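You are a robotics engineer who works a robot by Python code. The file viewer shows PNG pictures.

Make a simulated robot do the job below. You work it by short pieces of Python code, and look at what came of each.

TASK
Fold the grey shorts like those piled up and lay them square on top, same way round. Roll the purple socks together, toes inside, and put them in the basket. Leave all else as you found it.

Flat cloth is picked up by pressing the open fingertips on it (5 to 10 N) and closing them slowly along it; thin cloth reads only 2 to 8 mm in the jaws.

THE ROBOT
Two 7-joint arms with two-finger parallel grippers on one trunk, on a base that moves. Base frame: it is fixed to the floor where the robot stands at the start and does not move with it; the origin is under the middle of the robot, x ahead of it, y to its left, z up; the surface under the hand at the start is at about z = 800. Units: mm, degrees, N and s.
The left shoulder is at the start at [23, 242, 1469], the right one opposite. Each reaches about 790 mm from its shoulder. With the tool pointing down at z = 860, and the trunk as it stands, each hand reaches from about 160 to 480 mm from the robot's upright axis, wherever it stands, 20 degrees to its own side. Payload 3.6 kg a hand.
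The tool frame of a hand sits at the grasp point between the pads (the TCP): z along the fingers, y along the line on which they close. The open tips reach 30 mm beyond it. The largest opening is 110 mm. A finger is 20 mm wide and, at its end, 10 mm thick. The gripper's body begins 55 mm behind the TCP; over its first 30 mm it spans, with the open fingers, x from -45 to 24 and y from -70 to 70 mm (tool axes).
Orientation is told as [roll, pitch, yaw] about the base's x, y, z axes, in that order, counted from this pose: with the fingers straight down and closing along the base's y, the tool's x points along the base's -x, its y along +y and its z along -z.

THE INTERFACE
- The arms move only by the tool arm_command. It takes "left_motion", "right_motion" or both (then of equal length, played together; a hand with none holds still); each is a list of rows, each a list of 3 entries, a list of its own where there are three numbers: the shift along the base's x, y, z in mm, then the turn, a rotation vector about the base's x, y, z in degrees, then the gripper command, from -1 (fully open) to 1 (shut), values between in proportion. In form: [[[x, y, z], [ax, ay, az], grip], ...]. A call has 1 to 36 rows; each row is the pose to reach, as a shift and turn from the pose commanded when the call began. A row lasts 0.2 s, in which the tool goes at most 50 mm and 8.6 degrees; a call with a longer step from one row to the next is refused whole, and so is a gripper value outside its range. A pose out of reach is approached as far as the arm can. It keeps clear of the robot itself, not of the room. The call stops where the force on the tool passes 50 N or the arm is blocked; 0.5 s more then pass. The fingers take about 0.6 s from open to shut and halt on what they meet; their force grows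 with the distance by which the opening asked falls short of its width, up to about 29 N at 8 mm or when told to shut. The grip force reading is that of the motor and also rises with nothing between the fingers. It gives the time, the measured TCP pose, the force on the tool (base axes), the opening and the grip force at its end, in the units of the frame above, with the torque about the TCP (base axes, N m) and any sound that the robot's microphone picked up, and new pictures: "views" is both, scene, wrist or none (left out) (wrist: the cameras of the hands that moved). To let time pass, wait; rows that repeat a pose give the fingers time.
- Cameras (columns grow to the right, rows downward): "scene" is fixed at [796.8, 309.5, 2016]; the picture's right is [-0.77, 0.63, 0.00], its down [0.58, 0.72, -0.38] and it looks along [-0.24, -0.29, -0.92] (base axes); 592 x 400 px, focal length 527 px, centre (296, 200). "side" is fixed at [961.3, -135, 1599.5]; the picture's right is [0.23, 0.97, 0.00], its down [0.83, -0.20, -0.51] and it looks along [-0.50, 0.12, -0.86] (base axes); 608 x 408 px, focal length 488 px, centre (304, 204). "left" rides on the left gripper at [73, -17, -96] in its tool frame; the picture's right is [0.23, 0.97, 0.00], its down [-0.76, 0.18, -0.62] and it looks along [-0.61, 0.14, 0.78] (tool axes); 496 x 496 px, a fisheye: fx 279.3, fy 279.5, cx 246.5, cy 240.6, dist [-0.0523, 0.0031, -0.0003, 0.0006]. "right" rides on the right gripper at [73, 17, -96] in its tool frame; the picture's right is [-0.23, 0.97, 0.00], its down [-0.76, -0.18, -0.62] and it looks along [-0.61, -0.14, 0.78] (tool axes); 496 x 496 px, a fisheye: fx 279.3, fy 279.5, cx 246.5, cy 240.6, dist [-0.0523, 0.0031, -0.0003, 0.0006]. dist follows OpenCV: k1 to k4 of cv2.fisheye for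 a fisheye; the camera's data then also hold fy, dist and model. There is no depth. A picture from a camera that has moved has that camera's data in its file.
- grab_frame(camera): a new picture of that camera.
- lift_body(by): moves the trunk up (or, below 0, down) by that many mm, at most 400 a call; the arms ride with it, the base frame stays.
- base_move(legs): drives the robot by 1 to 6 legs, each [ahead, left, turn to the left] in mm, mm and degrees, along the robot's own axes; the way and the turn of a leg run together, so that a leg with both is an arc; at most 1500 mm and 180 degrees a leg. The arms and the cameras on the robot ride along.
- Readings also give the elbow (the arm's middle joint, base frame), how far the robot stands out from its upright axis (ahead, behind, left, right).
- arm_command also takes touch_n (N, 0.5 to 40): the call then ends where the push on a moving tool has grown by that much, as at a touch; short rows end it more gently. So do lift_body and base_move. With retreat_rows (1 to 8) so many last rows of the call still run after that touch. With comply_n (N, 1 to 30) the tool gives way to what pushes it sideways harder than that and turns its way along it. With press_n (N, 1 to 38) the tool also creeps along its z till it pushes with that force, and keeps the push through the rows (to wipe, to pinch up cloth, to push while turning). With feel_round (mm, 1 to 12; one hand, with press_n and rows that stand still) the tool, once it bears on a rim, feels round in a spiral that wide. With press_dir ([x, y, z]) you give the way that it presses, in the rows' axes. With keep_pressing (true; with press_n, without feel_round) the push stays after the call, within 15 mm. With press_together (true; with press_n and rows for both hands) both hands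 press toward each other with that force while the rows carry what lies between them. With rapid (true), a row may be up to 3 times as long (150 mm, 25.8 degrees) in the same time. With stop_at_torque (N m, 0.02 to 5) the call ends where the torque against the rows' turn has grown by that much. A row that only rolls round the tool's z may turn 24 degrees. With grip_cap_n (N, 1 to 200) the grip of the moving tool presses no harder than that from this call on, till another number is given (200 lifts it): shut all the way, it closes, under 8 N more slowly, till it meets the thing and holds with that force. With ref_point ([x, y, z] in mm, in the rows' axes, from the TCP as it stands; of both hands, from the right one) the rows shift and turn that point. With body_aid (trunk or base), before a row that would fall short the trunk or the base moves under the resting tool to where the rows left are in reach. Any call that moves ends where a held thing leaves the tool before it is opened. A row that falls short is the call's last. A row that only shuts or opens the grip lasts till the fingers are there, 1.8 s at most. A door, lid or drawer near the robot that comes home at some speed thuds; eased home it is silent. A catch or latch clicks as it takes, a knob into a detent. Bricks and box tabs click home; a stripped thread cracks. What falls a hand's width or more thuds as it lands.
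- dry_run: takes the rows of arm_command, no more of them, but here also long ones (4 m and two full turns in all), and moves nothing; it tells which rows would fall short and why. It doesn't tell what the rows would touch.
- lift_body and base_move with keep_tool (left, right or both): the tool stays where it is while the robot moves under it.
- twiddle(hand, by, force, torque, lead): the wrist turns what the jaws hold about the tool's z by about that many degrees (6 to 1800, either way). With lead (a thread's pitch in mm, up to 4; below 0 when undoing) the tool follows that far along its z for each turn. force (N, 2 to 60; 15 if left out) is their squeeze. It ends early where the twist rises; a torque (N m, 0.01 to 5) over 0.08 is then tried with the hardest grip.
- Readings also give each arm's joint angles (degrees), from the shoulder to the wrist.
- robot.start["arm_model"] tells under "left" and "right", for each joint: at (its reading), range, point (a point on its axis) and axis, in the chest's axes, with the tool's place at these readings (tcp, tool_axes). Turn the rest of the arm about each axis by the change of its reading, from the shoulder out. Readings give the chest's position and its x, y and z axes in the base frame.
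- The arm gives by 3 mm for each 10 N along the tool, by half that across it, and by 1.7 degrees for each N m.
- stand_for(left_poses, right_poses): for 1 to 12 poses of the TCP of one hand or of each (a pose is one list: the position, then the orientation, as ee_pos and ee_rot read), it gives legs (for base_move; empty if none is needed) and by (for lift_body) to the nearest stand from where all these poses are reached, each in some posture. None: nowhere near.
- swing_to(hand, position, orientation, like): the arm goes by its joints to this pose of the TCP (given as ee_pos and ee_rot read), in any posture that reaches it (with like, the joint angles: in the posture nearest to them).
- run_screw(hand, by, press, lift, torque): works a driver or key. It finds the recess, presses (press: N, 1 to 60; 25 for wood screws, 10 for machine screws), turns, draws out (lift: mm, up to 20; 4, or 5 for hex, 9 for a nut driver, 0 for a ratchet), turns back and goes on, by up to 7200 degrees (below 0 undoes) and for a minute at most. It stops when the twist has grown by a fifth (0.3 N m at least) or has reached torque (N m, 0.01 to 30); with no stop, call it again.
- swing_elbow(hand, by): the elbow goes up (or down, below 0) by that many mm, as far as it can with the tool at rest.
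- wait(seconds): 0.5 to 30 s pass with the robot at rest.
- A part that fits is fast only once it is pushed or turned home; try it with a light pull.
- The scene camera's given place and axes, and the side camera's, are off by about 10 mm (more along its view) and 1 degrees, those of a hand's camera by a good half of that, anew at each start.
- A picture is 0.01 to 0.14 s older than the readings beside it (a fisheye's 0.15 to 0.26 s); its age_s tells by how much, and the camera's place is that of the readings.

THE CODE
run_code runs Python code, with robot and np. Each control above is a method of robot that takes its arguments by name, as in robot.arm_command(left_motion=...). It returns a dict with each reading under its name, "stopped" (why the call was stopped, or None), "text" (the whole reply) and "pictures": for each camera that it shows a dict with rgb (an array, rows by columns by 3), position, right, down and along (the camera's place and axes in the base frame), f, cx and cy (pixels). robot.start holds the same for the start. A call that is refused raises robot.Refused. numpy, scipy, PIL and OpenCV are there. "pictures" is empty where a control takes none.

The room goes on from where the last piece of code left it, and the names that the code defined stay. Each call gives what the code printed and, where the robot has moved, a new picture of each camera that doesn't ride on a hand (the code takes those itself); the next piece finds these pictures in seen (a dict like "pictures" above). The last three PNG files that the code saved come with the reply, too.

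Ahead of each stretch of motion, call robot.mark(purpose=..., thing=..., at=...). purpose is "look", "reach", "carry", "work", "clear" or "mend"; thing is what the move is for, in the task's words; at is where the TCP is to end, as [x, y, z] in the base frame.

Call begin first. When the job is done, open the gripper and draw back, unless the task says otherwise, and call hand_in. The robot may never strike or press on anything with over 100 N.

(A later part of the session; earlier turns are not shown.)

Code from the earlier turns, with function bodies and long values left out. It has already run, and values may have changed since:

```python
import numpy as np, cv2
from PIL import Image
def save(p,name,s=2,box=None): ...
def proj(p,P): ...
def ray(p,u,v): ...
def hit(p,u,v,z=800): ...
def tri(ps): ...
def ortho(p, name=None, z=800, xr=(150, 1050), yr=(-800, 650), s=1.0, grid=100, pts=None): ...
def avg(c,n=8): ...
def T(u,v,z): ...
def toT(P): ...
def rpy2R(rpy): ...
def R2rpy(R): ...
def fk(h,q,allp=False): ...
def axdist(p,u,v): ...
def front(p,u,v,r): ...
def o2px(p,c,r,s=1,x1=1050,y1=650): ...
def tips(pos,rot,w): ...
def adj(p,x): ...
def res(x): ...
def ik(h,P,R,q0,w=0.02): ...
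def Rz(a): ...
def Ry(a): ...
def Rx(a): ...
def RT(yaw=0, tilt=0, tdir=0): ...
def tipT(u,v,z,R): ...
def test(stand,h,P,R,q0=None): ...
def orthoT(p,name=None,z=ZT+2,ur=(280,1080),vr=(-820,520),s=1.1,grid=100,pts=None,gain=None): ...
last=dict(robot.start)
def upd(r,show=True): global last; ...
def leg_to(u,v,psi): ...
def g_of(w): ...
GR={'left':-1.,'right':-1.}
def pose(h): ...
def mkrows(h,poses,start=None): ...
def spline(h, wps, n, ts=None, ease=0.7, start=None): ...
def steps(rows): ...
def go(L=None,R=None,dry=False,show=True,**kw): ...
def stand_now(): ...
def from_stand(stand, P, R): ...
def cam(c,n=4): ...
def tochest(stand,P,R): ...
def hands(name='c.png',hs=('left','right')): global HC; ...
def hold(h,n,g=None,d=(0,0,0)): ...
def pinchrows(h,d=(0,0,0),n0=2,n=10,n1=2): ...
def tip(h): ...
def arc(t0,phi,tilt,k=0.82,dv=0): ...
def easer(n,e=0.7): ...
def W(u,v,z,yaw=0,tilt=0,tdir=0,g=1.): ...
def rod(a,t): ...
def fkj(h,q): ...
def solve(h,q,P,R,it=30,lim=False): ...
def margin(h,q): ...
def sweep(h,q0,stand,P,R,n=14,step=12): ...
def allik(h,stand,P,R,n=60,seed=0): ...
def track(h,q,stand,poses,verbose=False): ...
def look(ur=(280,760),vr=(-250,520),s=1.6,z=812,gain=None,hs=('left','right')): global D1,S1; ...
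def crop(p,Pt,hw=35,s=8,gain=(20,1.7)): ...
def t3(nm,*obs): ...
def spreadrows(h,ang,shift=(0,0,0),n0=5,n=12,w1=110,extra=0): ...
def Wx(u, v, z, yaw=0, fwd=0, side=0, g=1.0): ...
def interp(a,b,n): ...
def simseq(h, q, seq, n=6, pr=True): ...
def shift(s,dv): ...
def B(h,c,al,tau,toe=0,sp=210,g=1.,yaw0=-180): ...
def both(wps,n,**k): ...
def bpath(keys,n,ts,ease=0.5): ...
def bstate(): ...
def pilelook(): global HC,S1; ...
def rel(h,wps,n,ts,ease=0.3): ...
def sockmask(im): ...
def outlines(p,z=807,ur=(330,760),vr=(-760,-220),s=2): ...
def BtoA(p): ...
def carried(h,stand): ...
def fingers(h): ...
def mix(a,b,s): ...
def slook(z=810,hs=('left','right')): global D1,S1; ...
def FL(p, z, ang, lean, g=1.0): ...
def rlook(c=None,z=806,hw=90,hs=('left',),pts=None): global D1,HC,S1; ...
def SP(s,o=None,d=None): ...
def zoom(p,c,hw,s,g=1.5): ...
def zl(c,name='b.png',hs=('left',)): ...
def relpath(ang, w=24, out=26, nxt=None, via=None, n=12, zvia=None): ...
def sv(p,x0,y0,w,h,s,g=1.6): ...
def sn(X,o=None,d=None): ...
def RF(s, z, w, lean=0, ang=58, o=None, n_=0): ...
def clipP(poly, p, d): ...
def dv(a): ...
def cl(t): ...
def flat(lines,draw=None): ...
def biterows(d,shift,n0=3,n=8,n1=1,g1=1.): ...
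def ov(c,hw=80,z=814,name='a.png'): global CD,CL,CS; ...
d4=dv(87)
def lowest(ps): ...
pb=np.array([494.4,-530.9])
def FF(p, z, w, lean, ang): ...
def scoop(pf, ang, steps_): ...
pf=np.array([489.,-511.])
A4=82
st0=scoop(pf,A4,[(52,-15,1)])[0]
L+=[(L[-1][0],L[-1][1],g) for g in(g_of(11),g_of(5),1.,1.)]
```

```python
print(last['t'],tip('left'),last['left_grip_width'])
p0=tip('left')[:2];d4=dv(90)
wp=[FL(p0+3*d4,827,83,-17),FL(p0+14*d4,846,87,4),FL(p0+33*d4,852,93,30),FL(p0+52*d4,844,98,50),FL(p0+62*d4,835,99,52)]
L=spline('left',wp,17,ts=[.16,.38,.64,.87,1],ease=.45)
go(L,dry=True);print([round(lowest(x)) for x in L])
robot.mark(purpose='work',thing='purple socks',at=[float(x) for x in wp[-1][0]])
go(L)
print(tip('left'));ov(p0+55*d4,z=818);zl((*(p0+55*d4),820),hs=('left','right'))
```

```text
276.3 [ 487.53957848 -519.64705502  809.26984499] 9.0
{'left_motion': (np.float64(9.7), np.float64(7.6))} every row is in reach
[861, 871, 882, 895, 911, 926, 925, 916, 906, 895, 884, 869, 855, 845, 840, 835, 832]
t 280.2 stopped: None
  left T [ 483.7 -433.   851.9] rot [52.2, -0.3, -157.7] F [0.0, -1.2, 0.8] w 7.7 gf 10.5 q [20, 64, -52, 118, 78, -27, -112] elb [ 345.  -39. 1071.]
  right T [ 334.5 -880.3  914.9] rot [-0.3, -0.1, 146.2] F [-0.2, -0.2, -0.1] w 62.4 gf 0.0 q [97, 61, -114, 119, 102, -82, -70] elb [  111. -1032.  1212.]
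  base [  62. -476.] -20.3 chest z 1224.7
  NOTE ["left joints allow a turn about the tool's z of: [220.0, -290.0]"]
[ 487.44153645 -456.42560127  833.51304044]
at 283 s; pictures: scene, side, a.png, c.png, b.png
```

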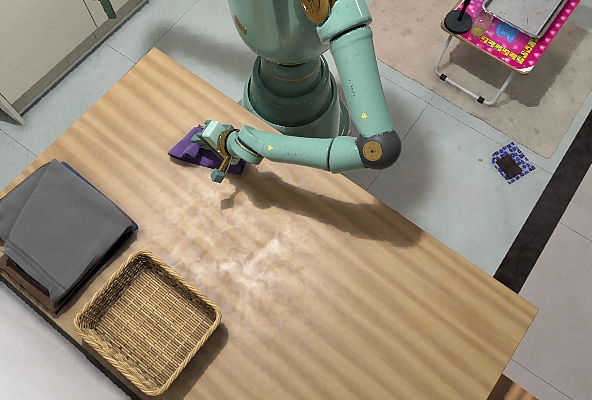

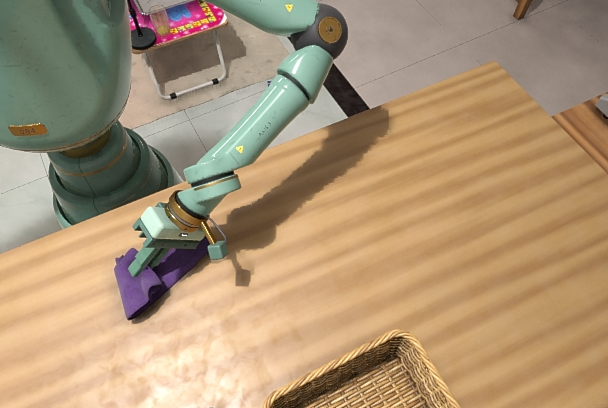

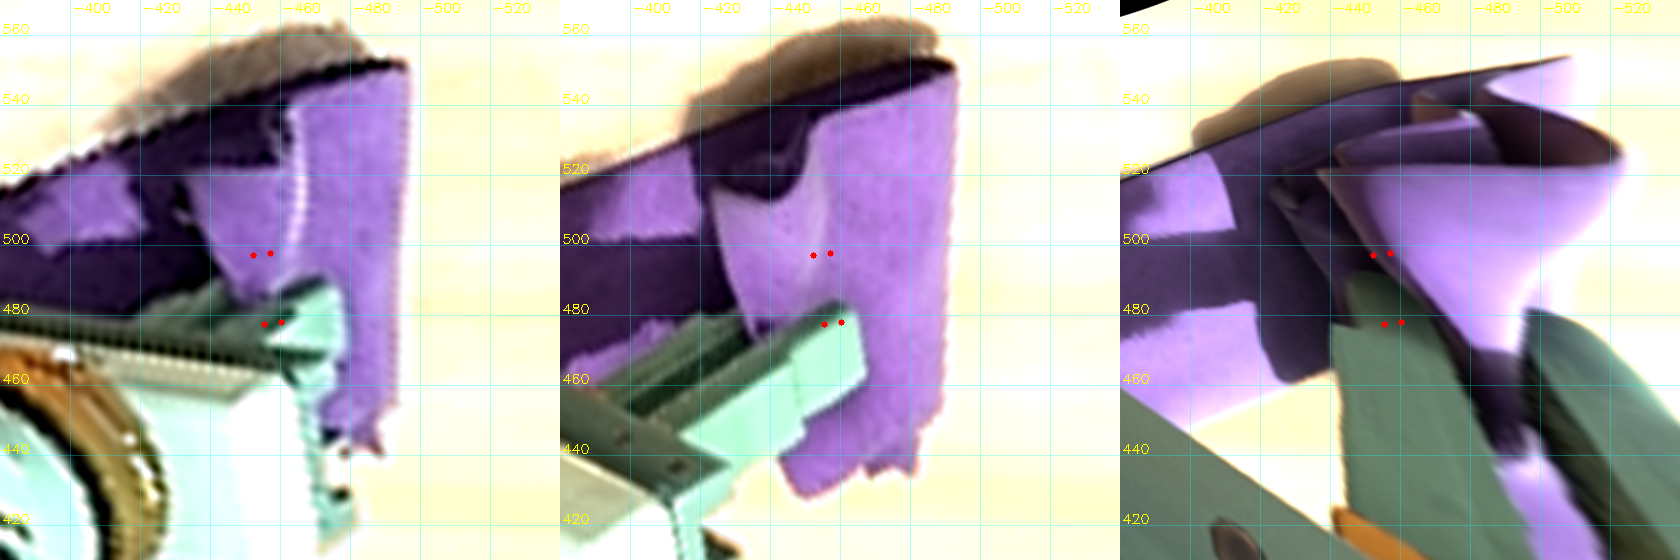

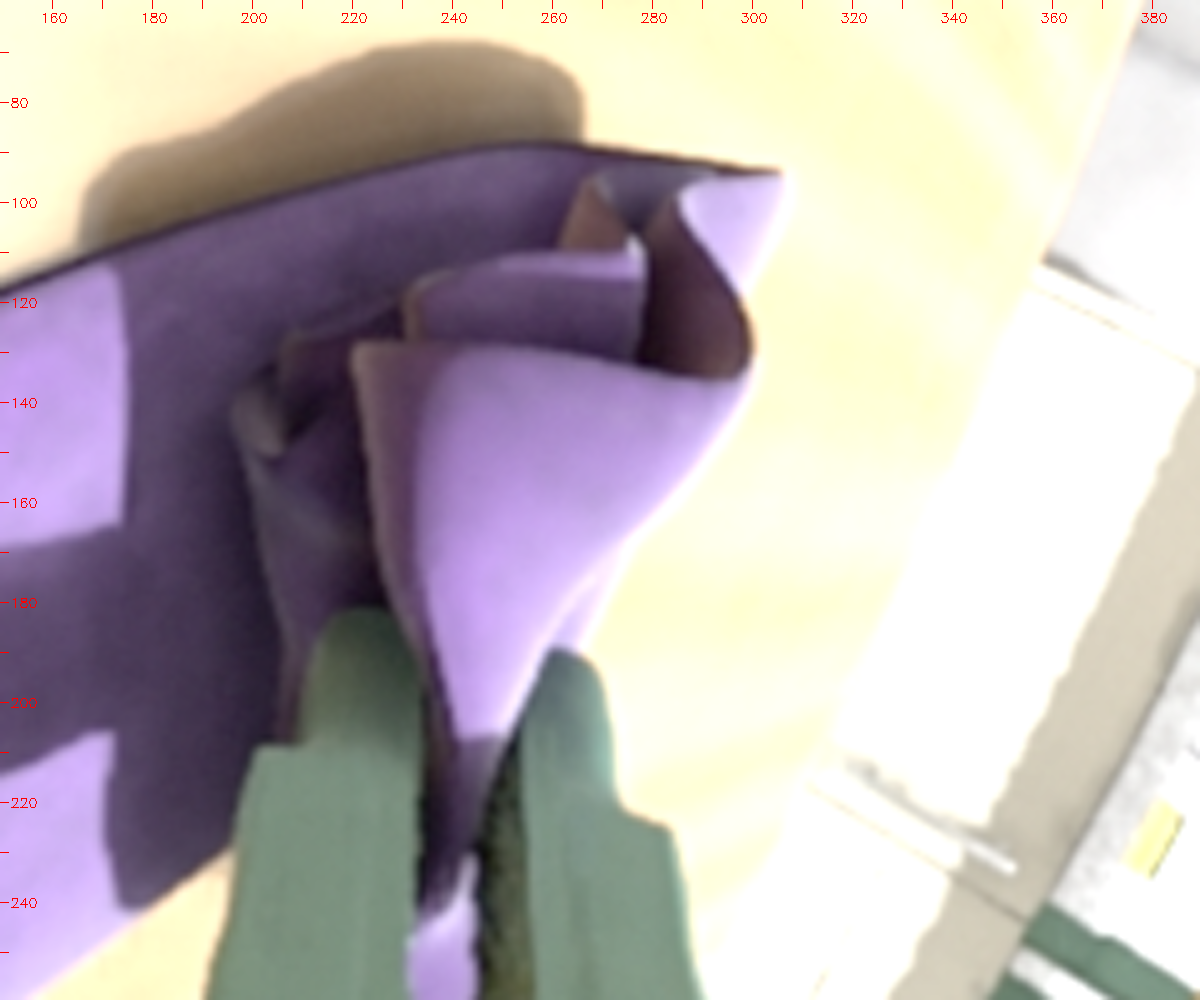

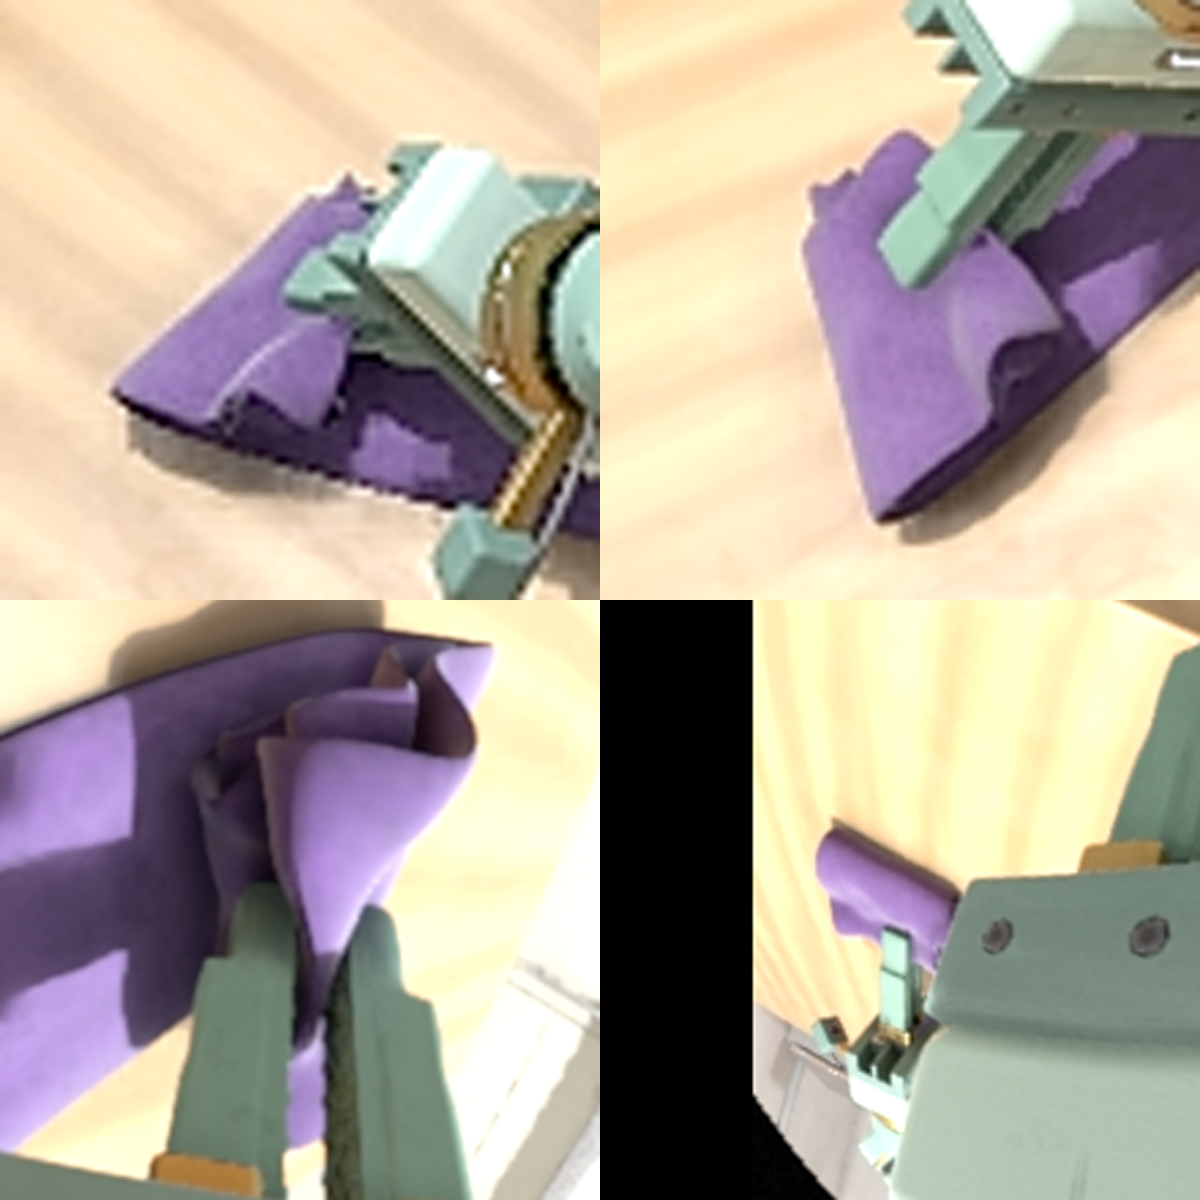

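```python
CL=cam('left',16);CD=cam('side',16);CS=cam('scene',16)
Image.fromarray(sv(CL,180,85,130,135,8,3.0)).save('c.png')
x,y=proj(CD,T(520,-450,820));Image.fromarray(sv(CD,int(x)-25,int(y)-25,50,50,18,2.6)).save('a.png')
x,y=proj(CS,T(520,-450,820));Image.fromarray(sv(CS,int(x)-22,int(y)-18,44,36,22,3.0)).save('b.png')
pt=tip('left')[:2]
for nm,a in [('corner',(197,142)),('upperN2',(207,128)),('mid',(207,195)),('N1a',(232,117)),('N1b',(277,109))]:
    print(nm,[(sn(toT(hit(CL,*a,z)),pt,dv(99)).astype(int).tolist(),np.round(proj(CD,hit(CL,*a,z))).astype(int).tolist(),np.round(proj(CS,hit(CL,*a,z))).astype(int).tolist()) for z in(808,814,820,826)])
```

```text
corner [([18, 27, 808], [156, 286], [197, 156]), ([24, 30, 814], [159, 284], [198, 157]), ([31, 33, 820], [162, 282], [199, 158]), ([37, 36, 826], [166, 280], [200, 159])]
upperN2 [([13, 34, 808], [155, 291], [194, 158]), ([19, 36, 814], [158, 288], [195, 159]), ([26, 39, 820], [161, 286], [196, 160]), ([33, 42, 826], [165, 284], [198, 160])]
mid [([3, -9, 808], [138, 275], [200, 143]), ([10, -3, 814], [143, 274], [200, 145]), ([17, 2, 820], [147, 273], [201, 147]), ([24, 8, 826], [151, 271], [202, 148])]
N1a [([-5, 38, 808], [147, 298], [187, 156]), ([3, 41, 814], [151, 296], [189, 157]), ([11, 43, 820], [154, 293], [191, 158]), ([19, 45, 826], [158, 290], [192, 159])]
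N1b [([-49, 42, 808], [124, 315], [172, 150]), ([-38, 45, 814], [129, 311], [174, 151]), ([-27, 47, 820], [135, 307], [177, 153]), ([-16, 49, 826], [140, 303], [180, 154])]
at 283 s; pictures: c.png, a.png, b.png
```

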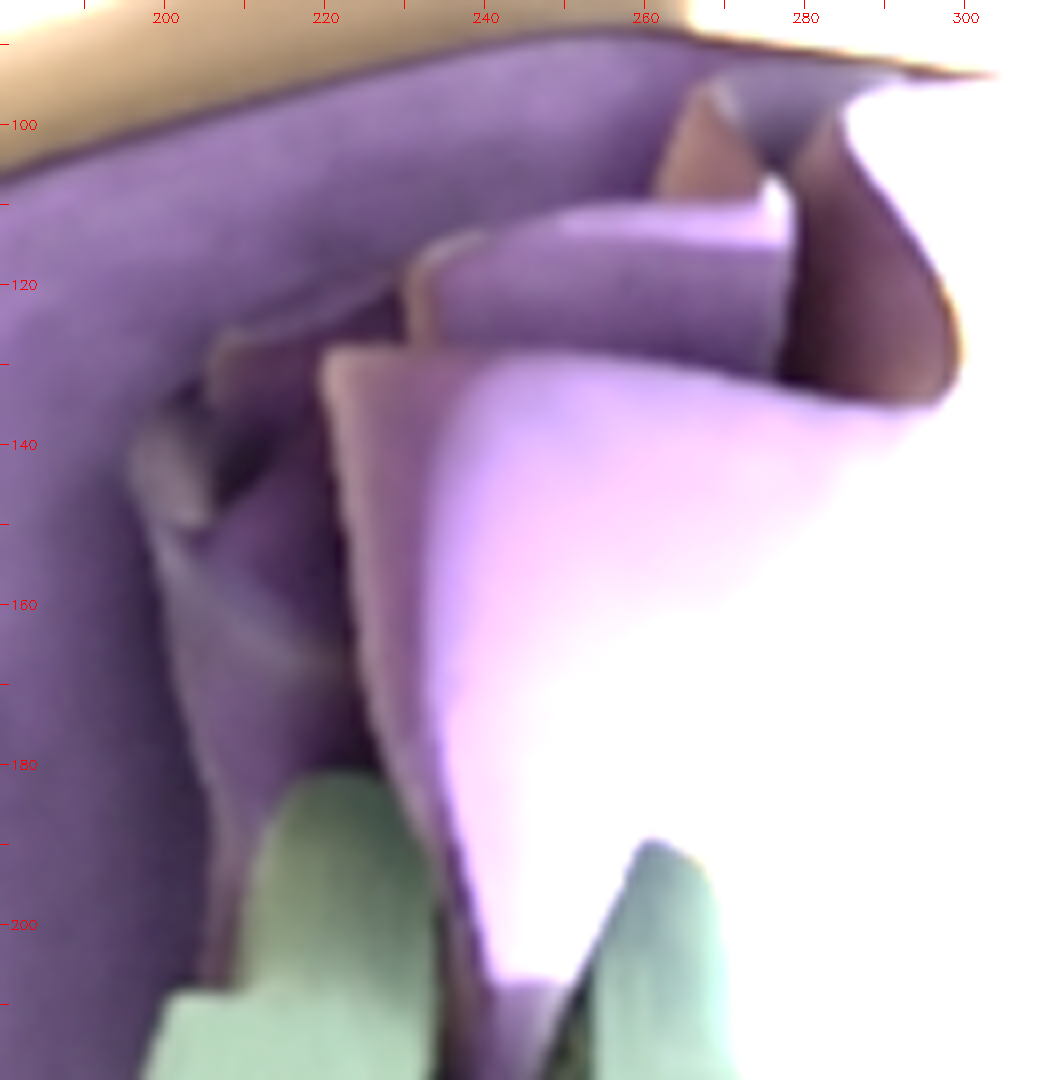

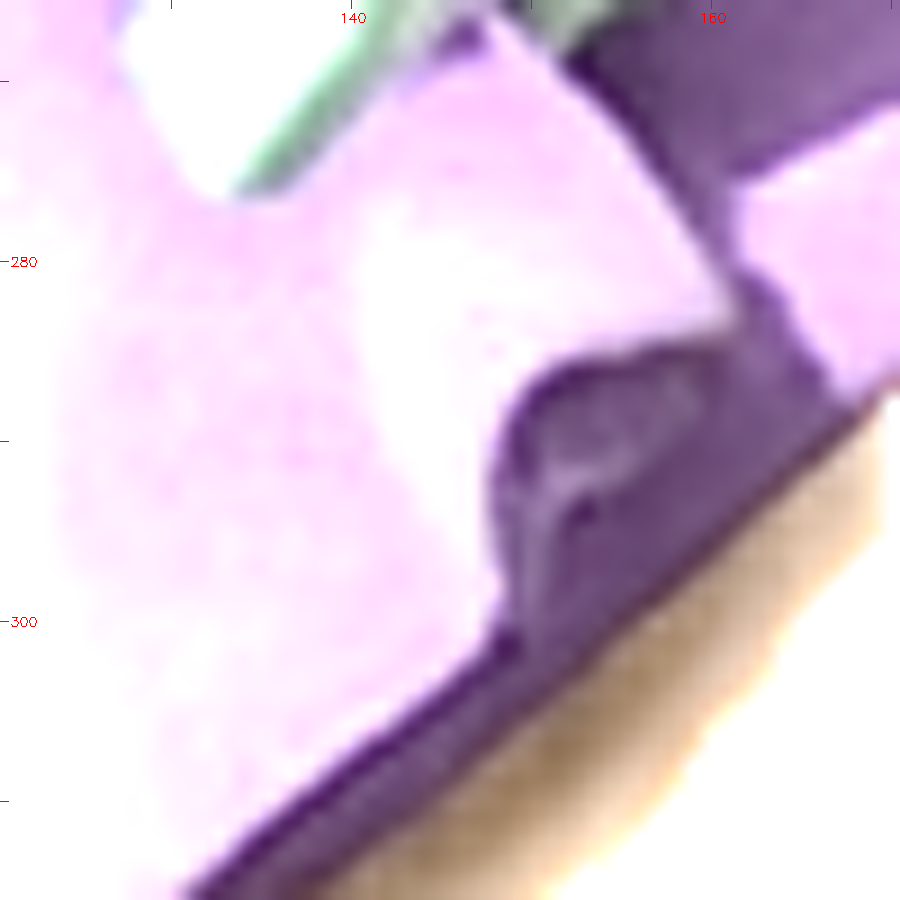

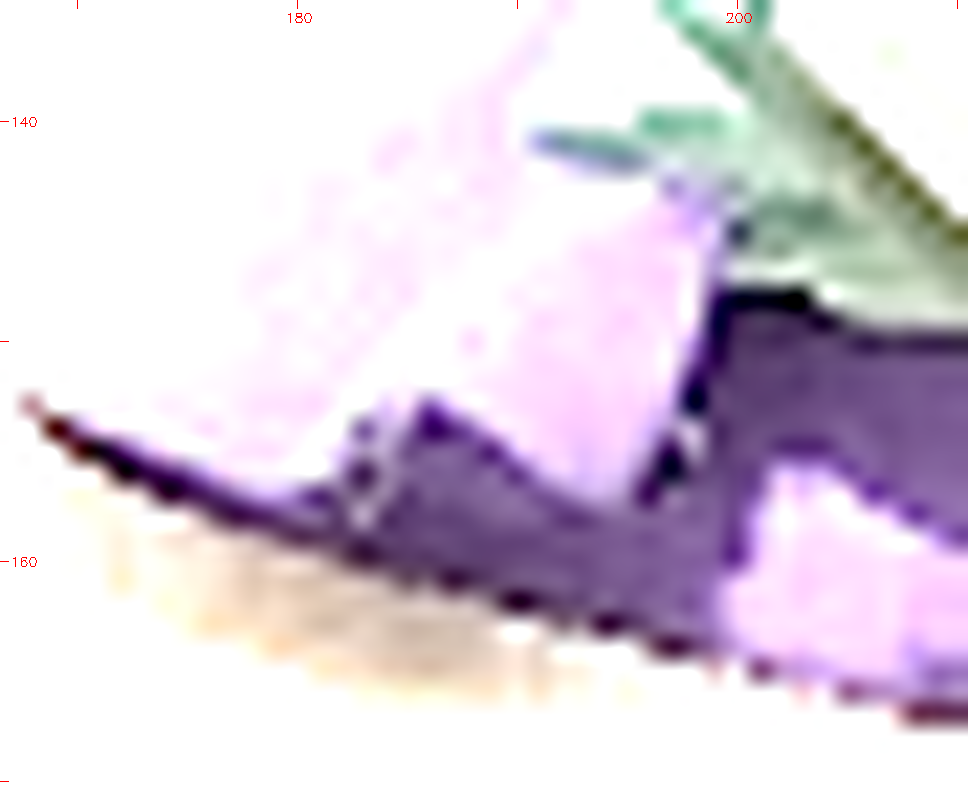

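```python
pt=tip('left')[:2]
L=[RF(s,z,w,l,ang=99,o=pt) for s,z,w,l in[(-2,839,0,56),(0,842,0,60),(2,843,0,62)]]
L=[(a,b,1.) for a,b,_ in [FL(pt+s*dv(99),z,99,l) for s,z,l in[(1,836,56),(3,839,60),(5,840,62)]]]
L+=[RF(s,z,w,l,ang=99,o=pt) for s,z,w,l in[(4,843,13,62),(5,843,17,62),(6,843,20,62),(7,843,20,62)]]
print([round(lowest(x)) for x in L])
robot.mark(purpose='work',thing='purple socks',at=[float(x) for x in L[-1][0]])
go(L)
print(tip('left'));ov(pt,z=818);zl((*pt,820),hs=('left','right'))
CL=cam('left',12);Image.fromarray(sv(CL,160,85,160,150,7,2.6)).save('c.png')
```

```text
[825, 821, 818, 815, 814, 812, 812]
t 285.3 stopped: None
  left T [ 481.1 -419.1  848.3] rot [61.8, 0.1, -158.1] F [0.1, -0.8, 0.5] w 19.8 gf 0.1 q [8, 62, -43, 113, 114, -21, -156] elb [ 317.  -31. 1062.]
  right T [ 334.4 -880.3  915. ] rot [-0.3, -0.1, 146.2] F [-0.2, -0.2, -0.1] w 62.4 gf 0.1 q [97, 61, -114, 119, 102, -82, -70] elb [  111. -1032.  1212.]
  base [  62. -476.] -20.3 chest z 1225.7
  NOTE ["left joints allow a turn about the tool's z of: [30.0, -360.0]"]
[ 485.2107089  -445.18097592  834.12349865]
at 286 s; pictures: scene, side, a.png, b.png, c.png
```

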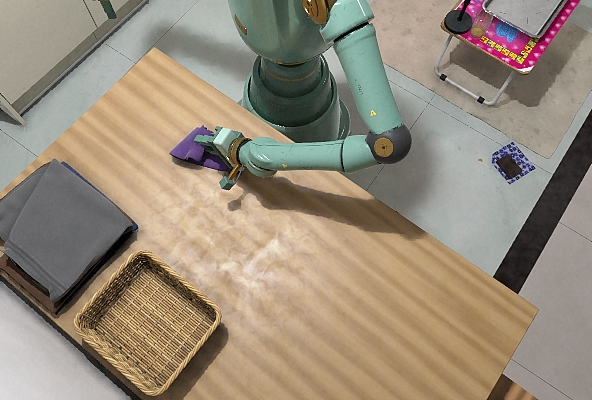

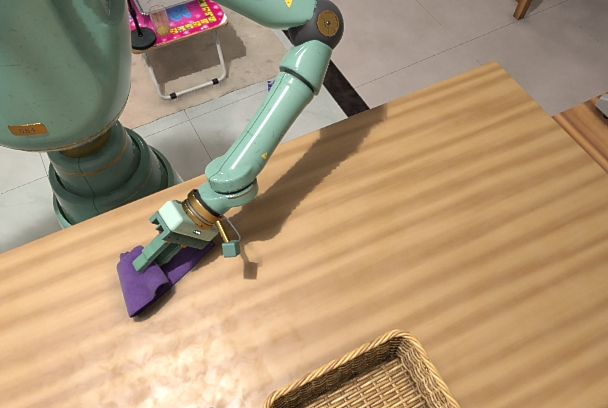

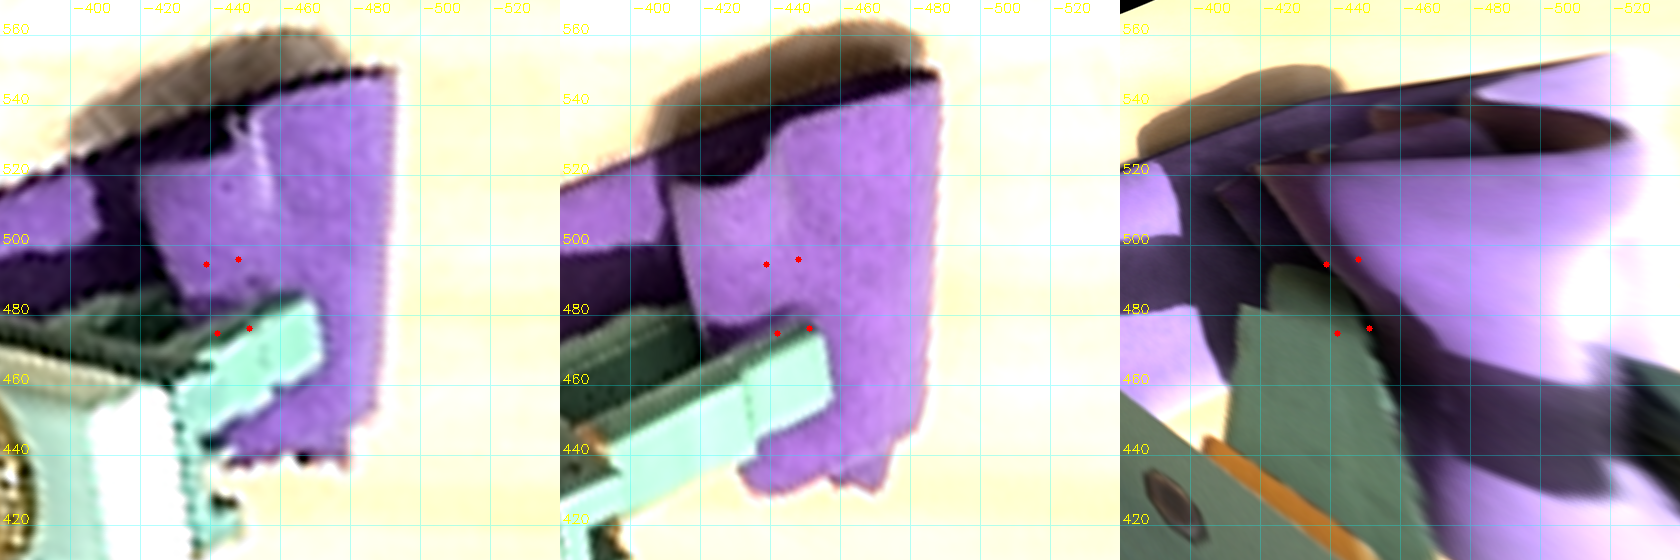

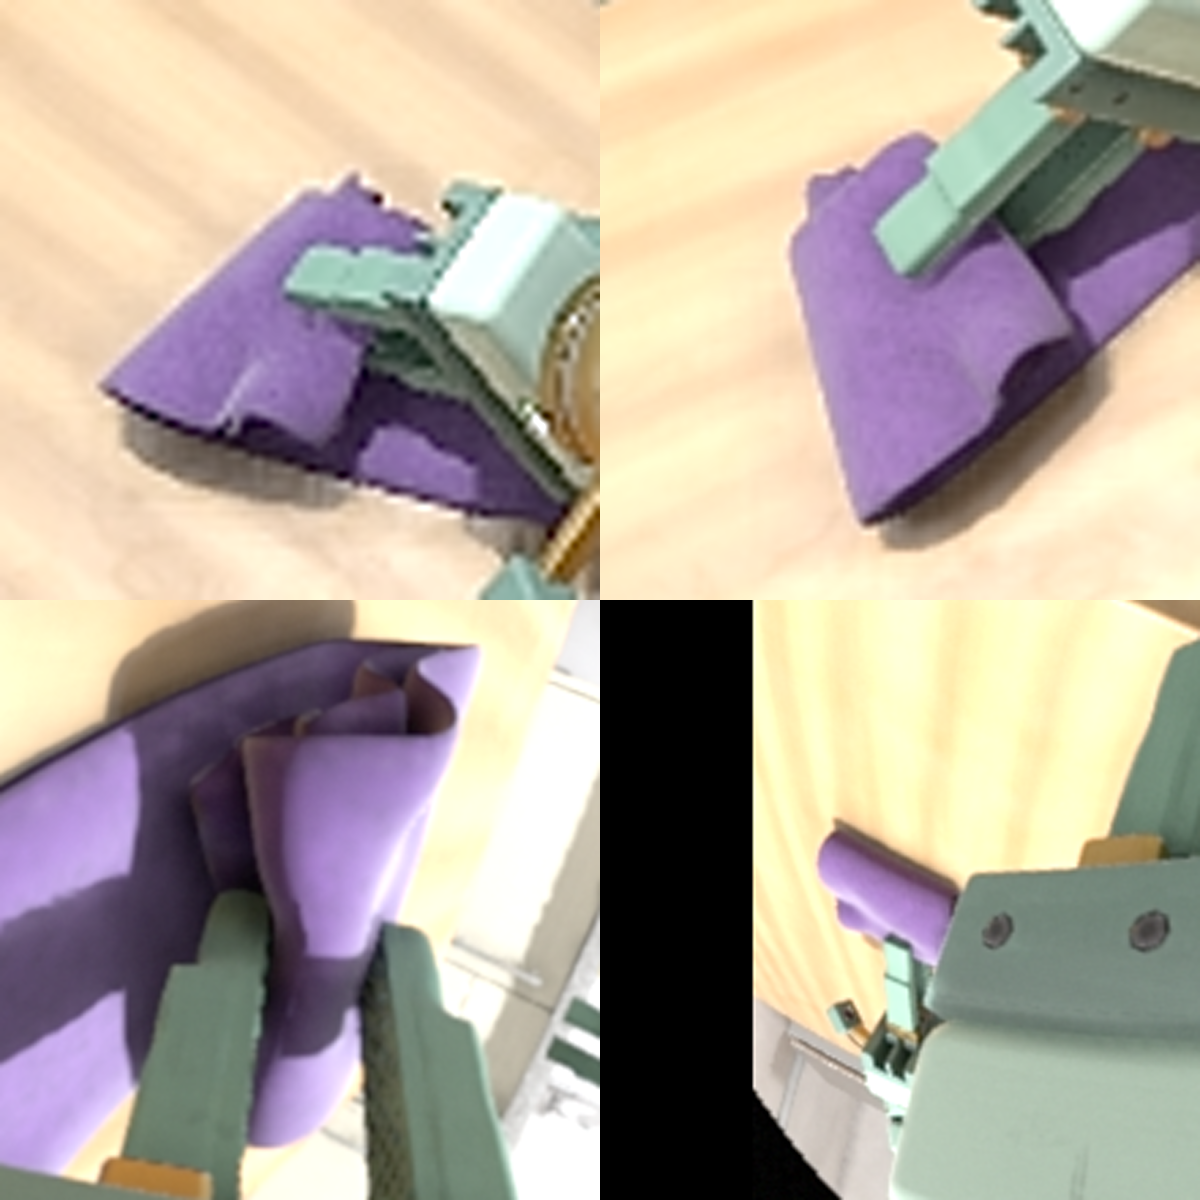

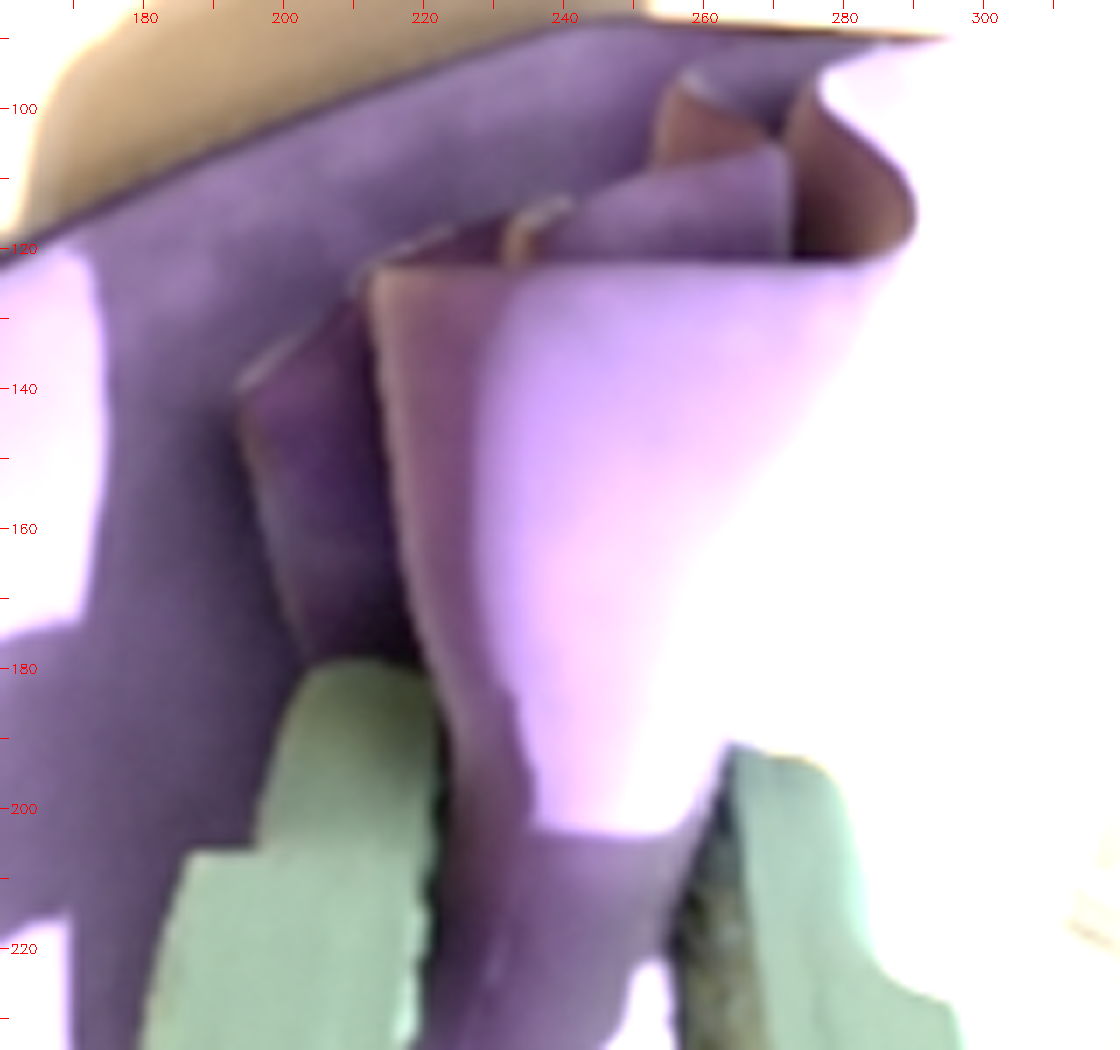

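```python
pt2=tip('left')[:2];pb=np.array([487.5,-519.6])
P,R=pose('left')
L=[(P+T(0,0,1),R,g_of(10)),(P+T(0,0,2),R,1.),(P+T(0,0,3),R,1.)]
GR0=GR['left'];GR['left']=1.
wp=[FL(pb+60*d4,846,98,48),FL(pb+38*d4,850,94,26),FL(pb+15*d4,843,87,4),FL(pb+0*d4,828,83,-9),FL(pb-6*d4,818,82,-13)]
L+=spline('left',wp,16,ts=[.22,.47,.72,.89,1],ease=.45,start=(P+T(0,0,3),R));GR['left']=GR0
go(L,dry=True);print([round(lowest(x)) for x in L])
robot.mark(purpose='mend',thing='purple socks',at=[float(x) for x in wp[-1][0]])
go(L)
print(tip('left'));ov(pb+10*d4,z=814);zl((*(pb+10*d4),818),hs=('left','right'))
```

```text
{'left_motion': (np.float64(10.7), np.float64(7.2))} every row is in reach
[814, 815, 816, 822, 829, 838, 849, 861, 875, 889, 900, 909, 917, 923, 920, 907, 898, 890, 885]
t 289.9 stopped: None
  left T [ 486.7 -532.3  847.4] rot [-13.0, 0.0, -174.8] F [-0.6, 0.4, 0.8] w 6.4 gf 17.0 q [67, 20, -87, 94, 102, -121, -52] elb [ 478. -288. 1074.]
  right T [ 334.6 -880.7  914.7] rot [-0.3, -0.1, 146.2] F [-0.1, -0.1, -0.2] w 62.4 gf 0.0 q [97, 61, -114, 119, 102, -82, -70] elb [  111. -1032.  1212.]
  base [  62. -476.] -20.3 chest z 1225.1
  NOTE ["left joints allow a turn about the tool's z of: [120.0, -230.0]"]
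[ 487.65465804 -525.58464034  818.16889806]
at 290 s; pictures: scene, side, a.png, c.png, b.png
```

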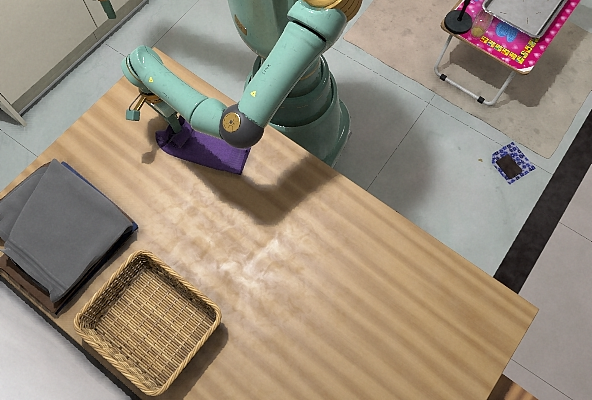

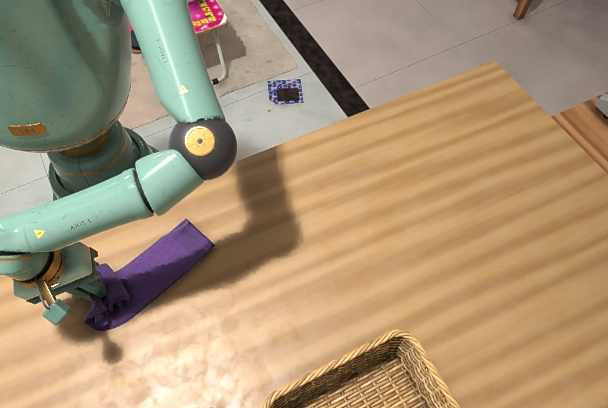

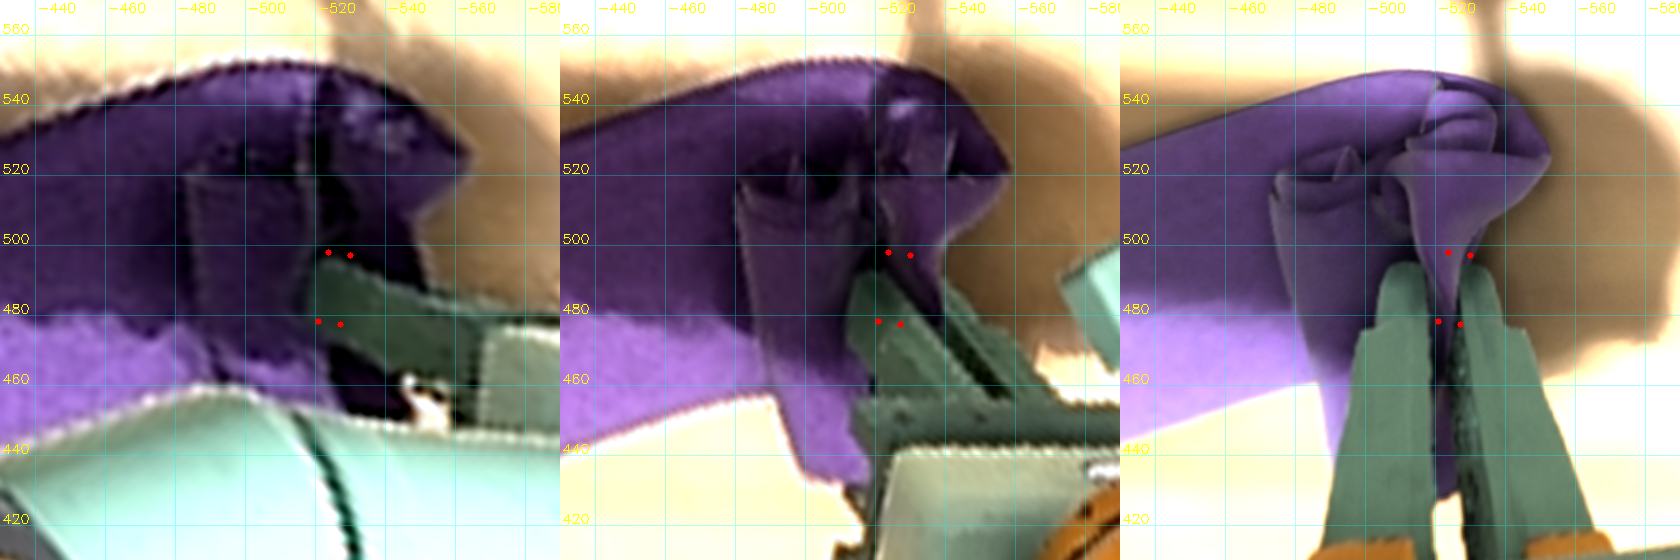

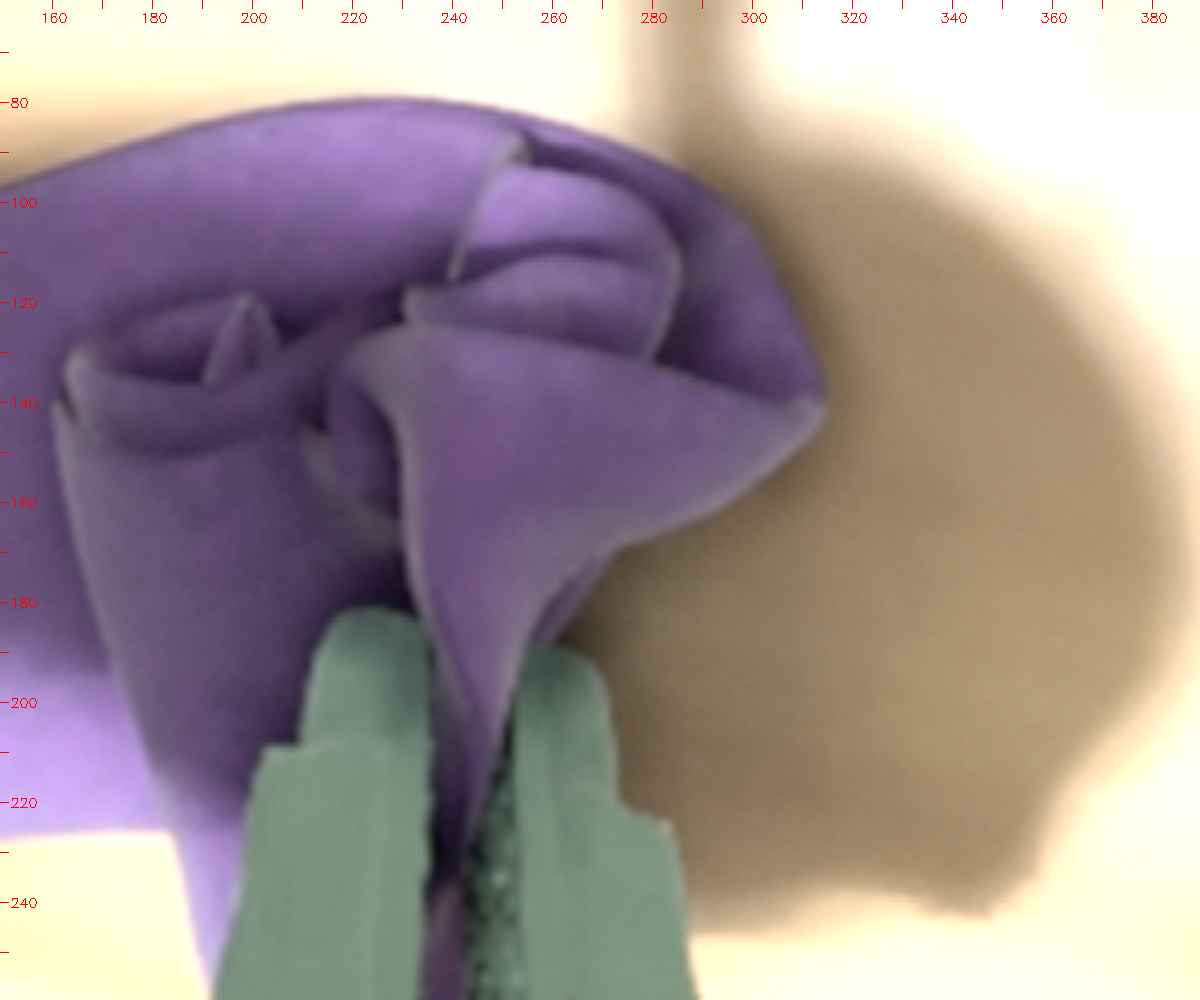

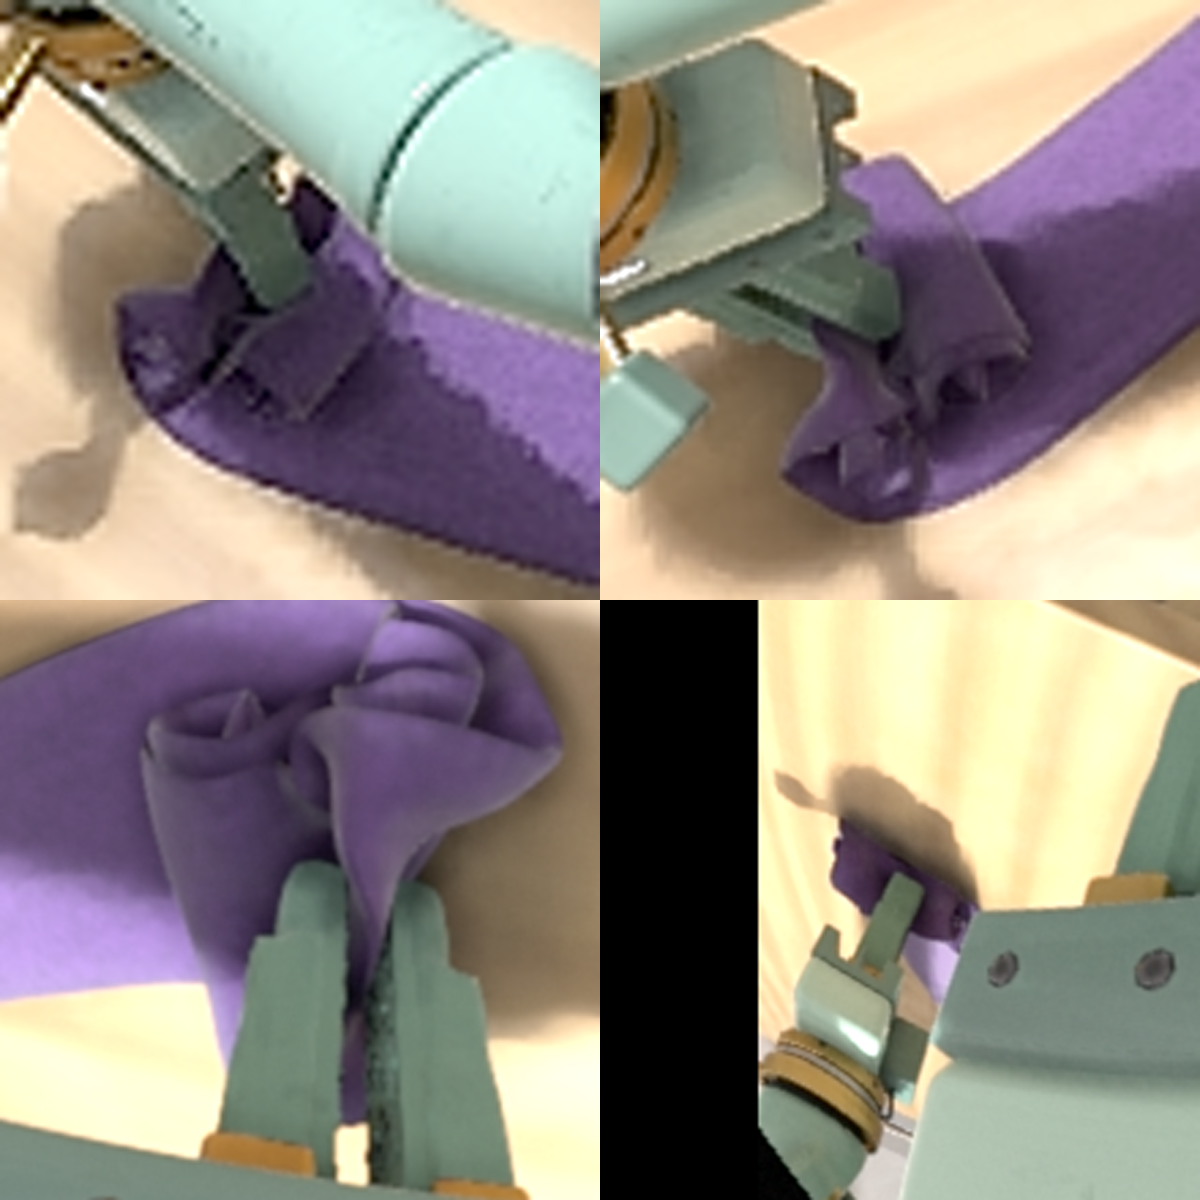

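```python
CD=cam('side',6);CS=cam('scene',6)
print([np.round(toT(hit(CD,*a,806))) for a in[(187,219),(215,245)]],[np.round(toT(hit(CS,*a,806))) for a in[(249.5,147.5),(243.5,175.5)]])
pf=tip('left')[:2]+3*dv(82)
L=[(a,b,1.) for a,b,_ in[FL(tip('left')[:2]+np.array([du,0]),818,an,-13) for du,an in[(2,79),(5,75),(7,72)]]]
pf=pf+np.array([7,0])
L+=[FF(pf,818,w,l,72) for w,l in[(12,-13),(22,-12),(32,-11),(42,-10)]]
cuf=np.array([442.,-323.])
GR0=GR['left'];GR['left']=g_of(42)
L+=spline('left',[FL(pf-18*dv(72),846,75,-8,g_of(44)),FL((490,-460),866,92,-2,g_of(44)),FL(cuf,846,110,3,g_of(44))],14,ts=[.2,.5,1],start=L[-1][:2]);GR['left']=GR0
go(L,dry=True)
robot.mark(purpose='reach',thing='purple socks',at=[float(x) for x in FL(cuf,803,110,3)[0]])
go(L)
slook(z=812,hs=None);CL=cam('left',4)
Image.fromarray(np.asarray(orthoT(CL,None,z=806,ur=(380,580),vr=(-600,-260),s=3.5,grid=20,gain=(0,1.6),pts=np.array(fingers('left'))))).save('b.png')
```

```text
[array([ 409., -342.,  806.]), array([ 482., -315.,  806.])] [array([ 409., -347.,  806.]), array([ 479., -309.,  806.])]
{'left_motion': (np.float64(32.1), np.float64(6.6))} every row is in reach
t 295.0 stopped: None
  left T [ 441.2 -321.8  875.4] rot [3.1, 0.4, -146.7] F [-0.2, 0.0, 0.3] w 44.5 gf 0.1 q [49, 71, -75, 135, 84, -91, -48] elb [ 387.  -36. 1134.]
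  right T [ 334.5 -880.3  914.9] rot [-0.3, -0.1, 146.2] F [-0.1, -0.2, 0.0] w 62.4 gf 0.2 q [97, 61, -114, 119, 102, -82, -70] elb [  111. -1032.  1212.]
  base [  62. -476.] -20.3 chest z 1225.0
  NOTE ["left joints allow a turn about the tool's z of: [120.0, -220.0]"]
at 295 s; pictures: scene, side, a.png, b.png
```

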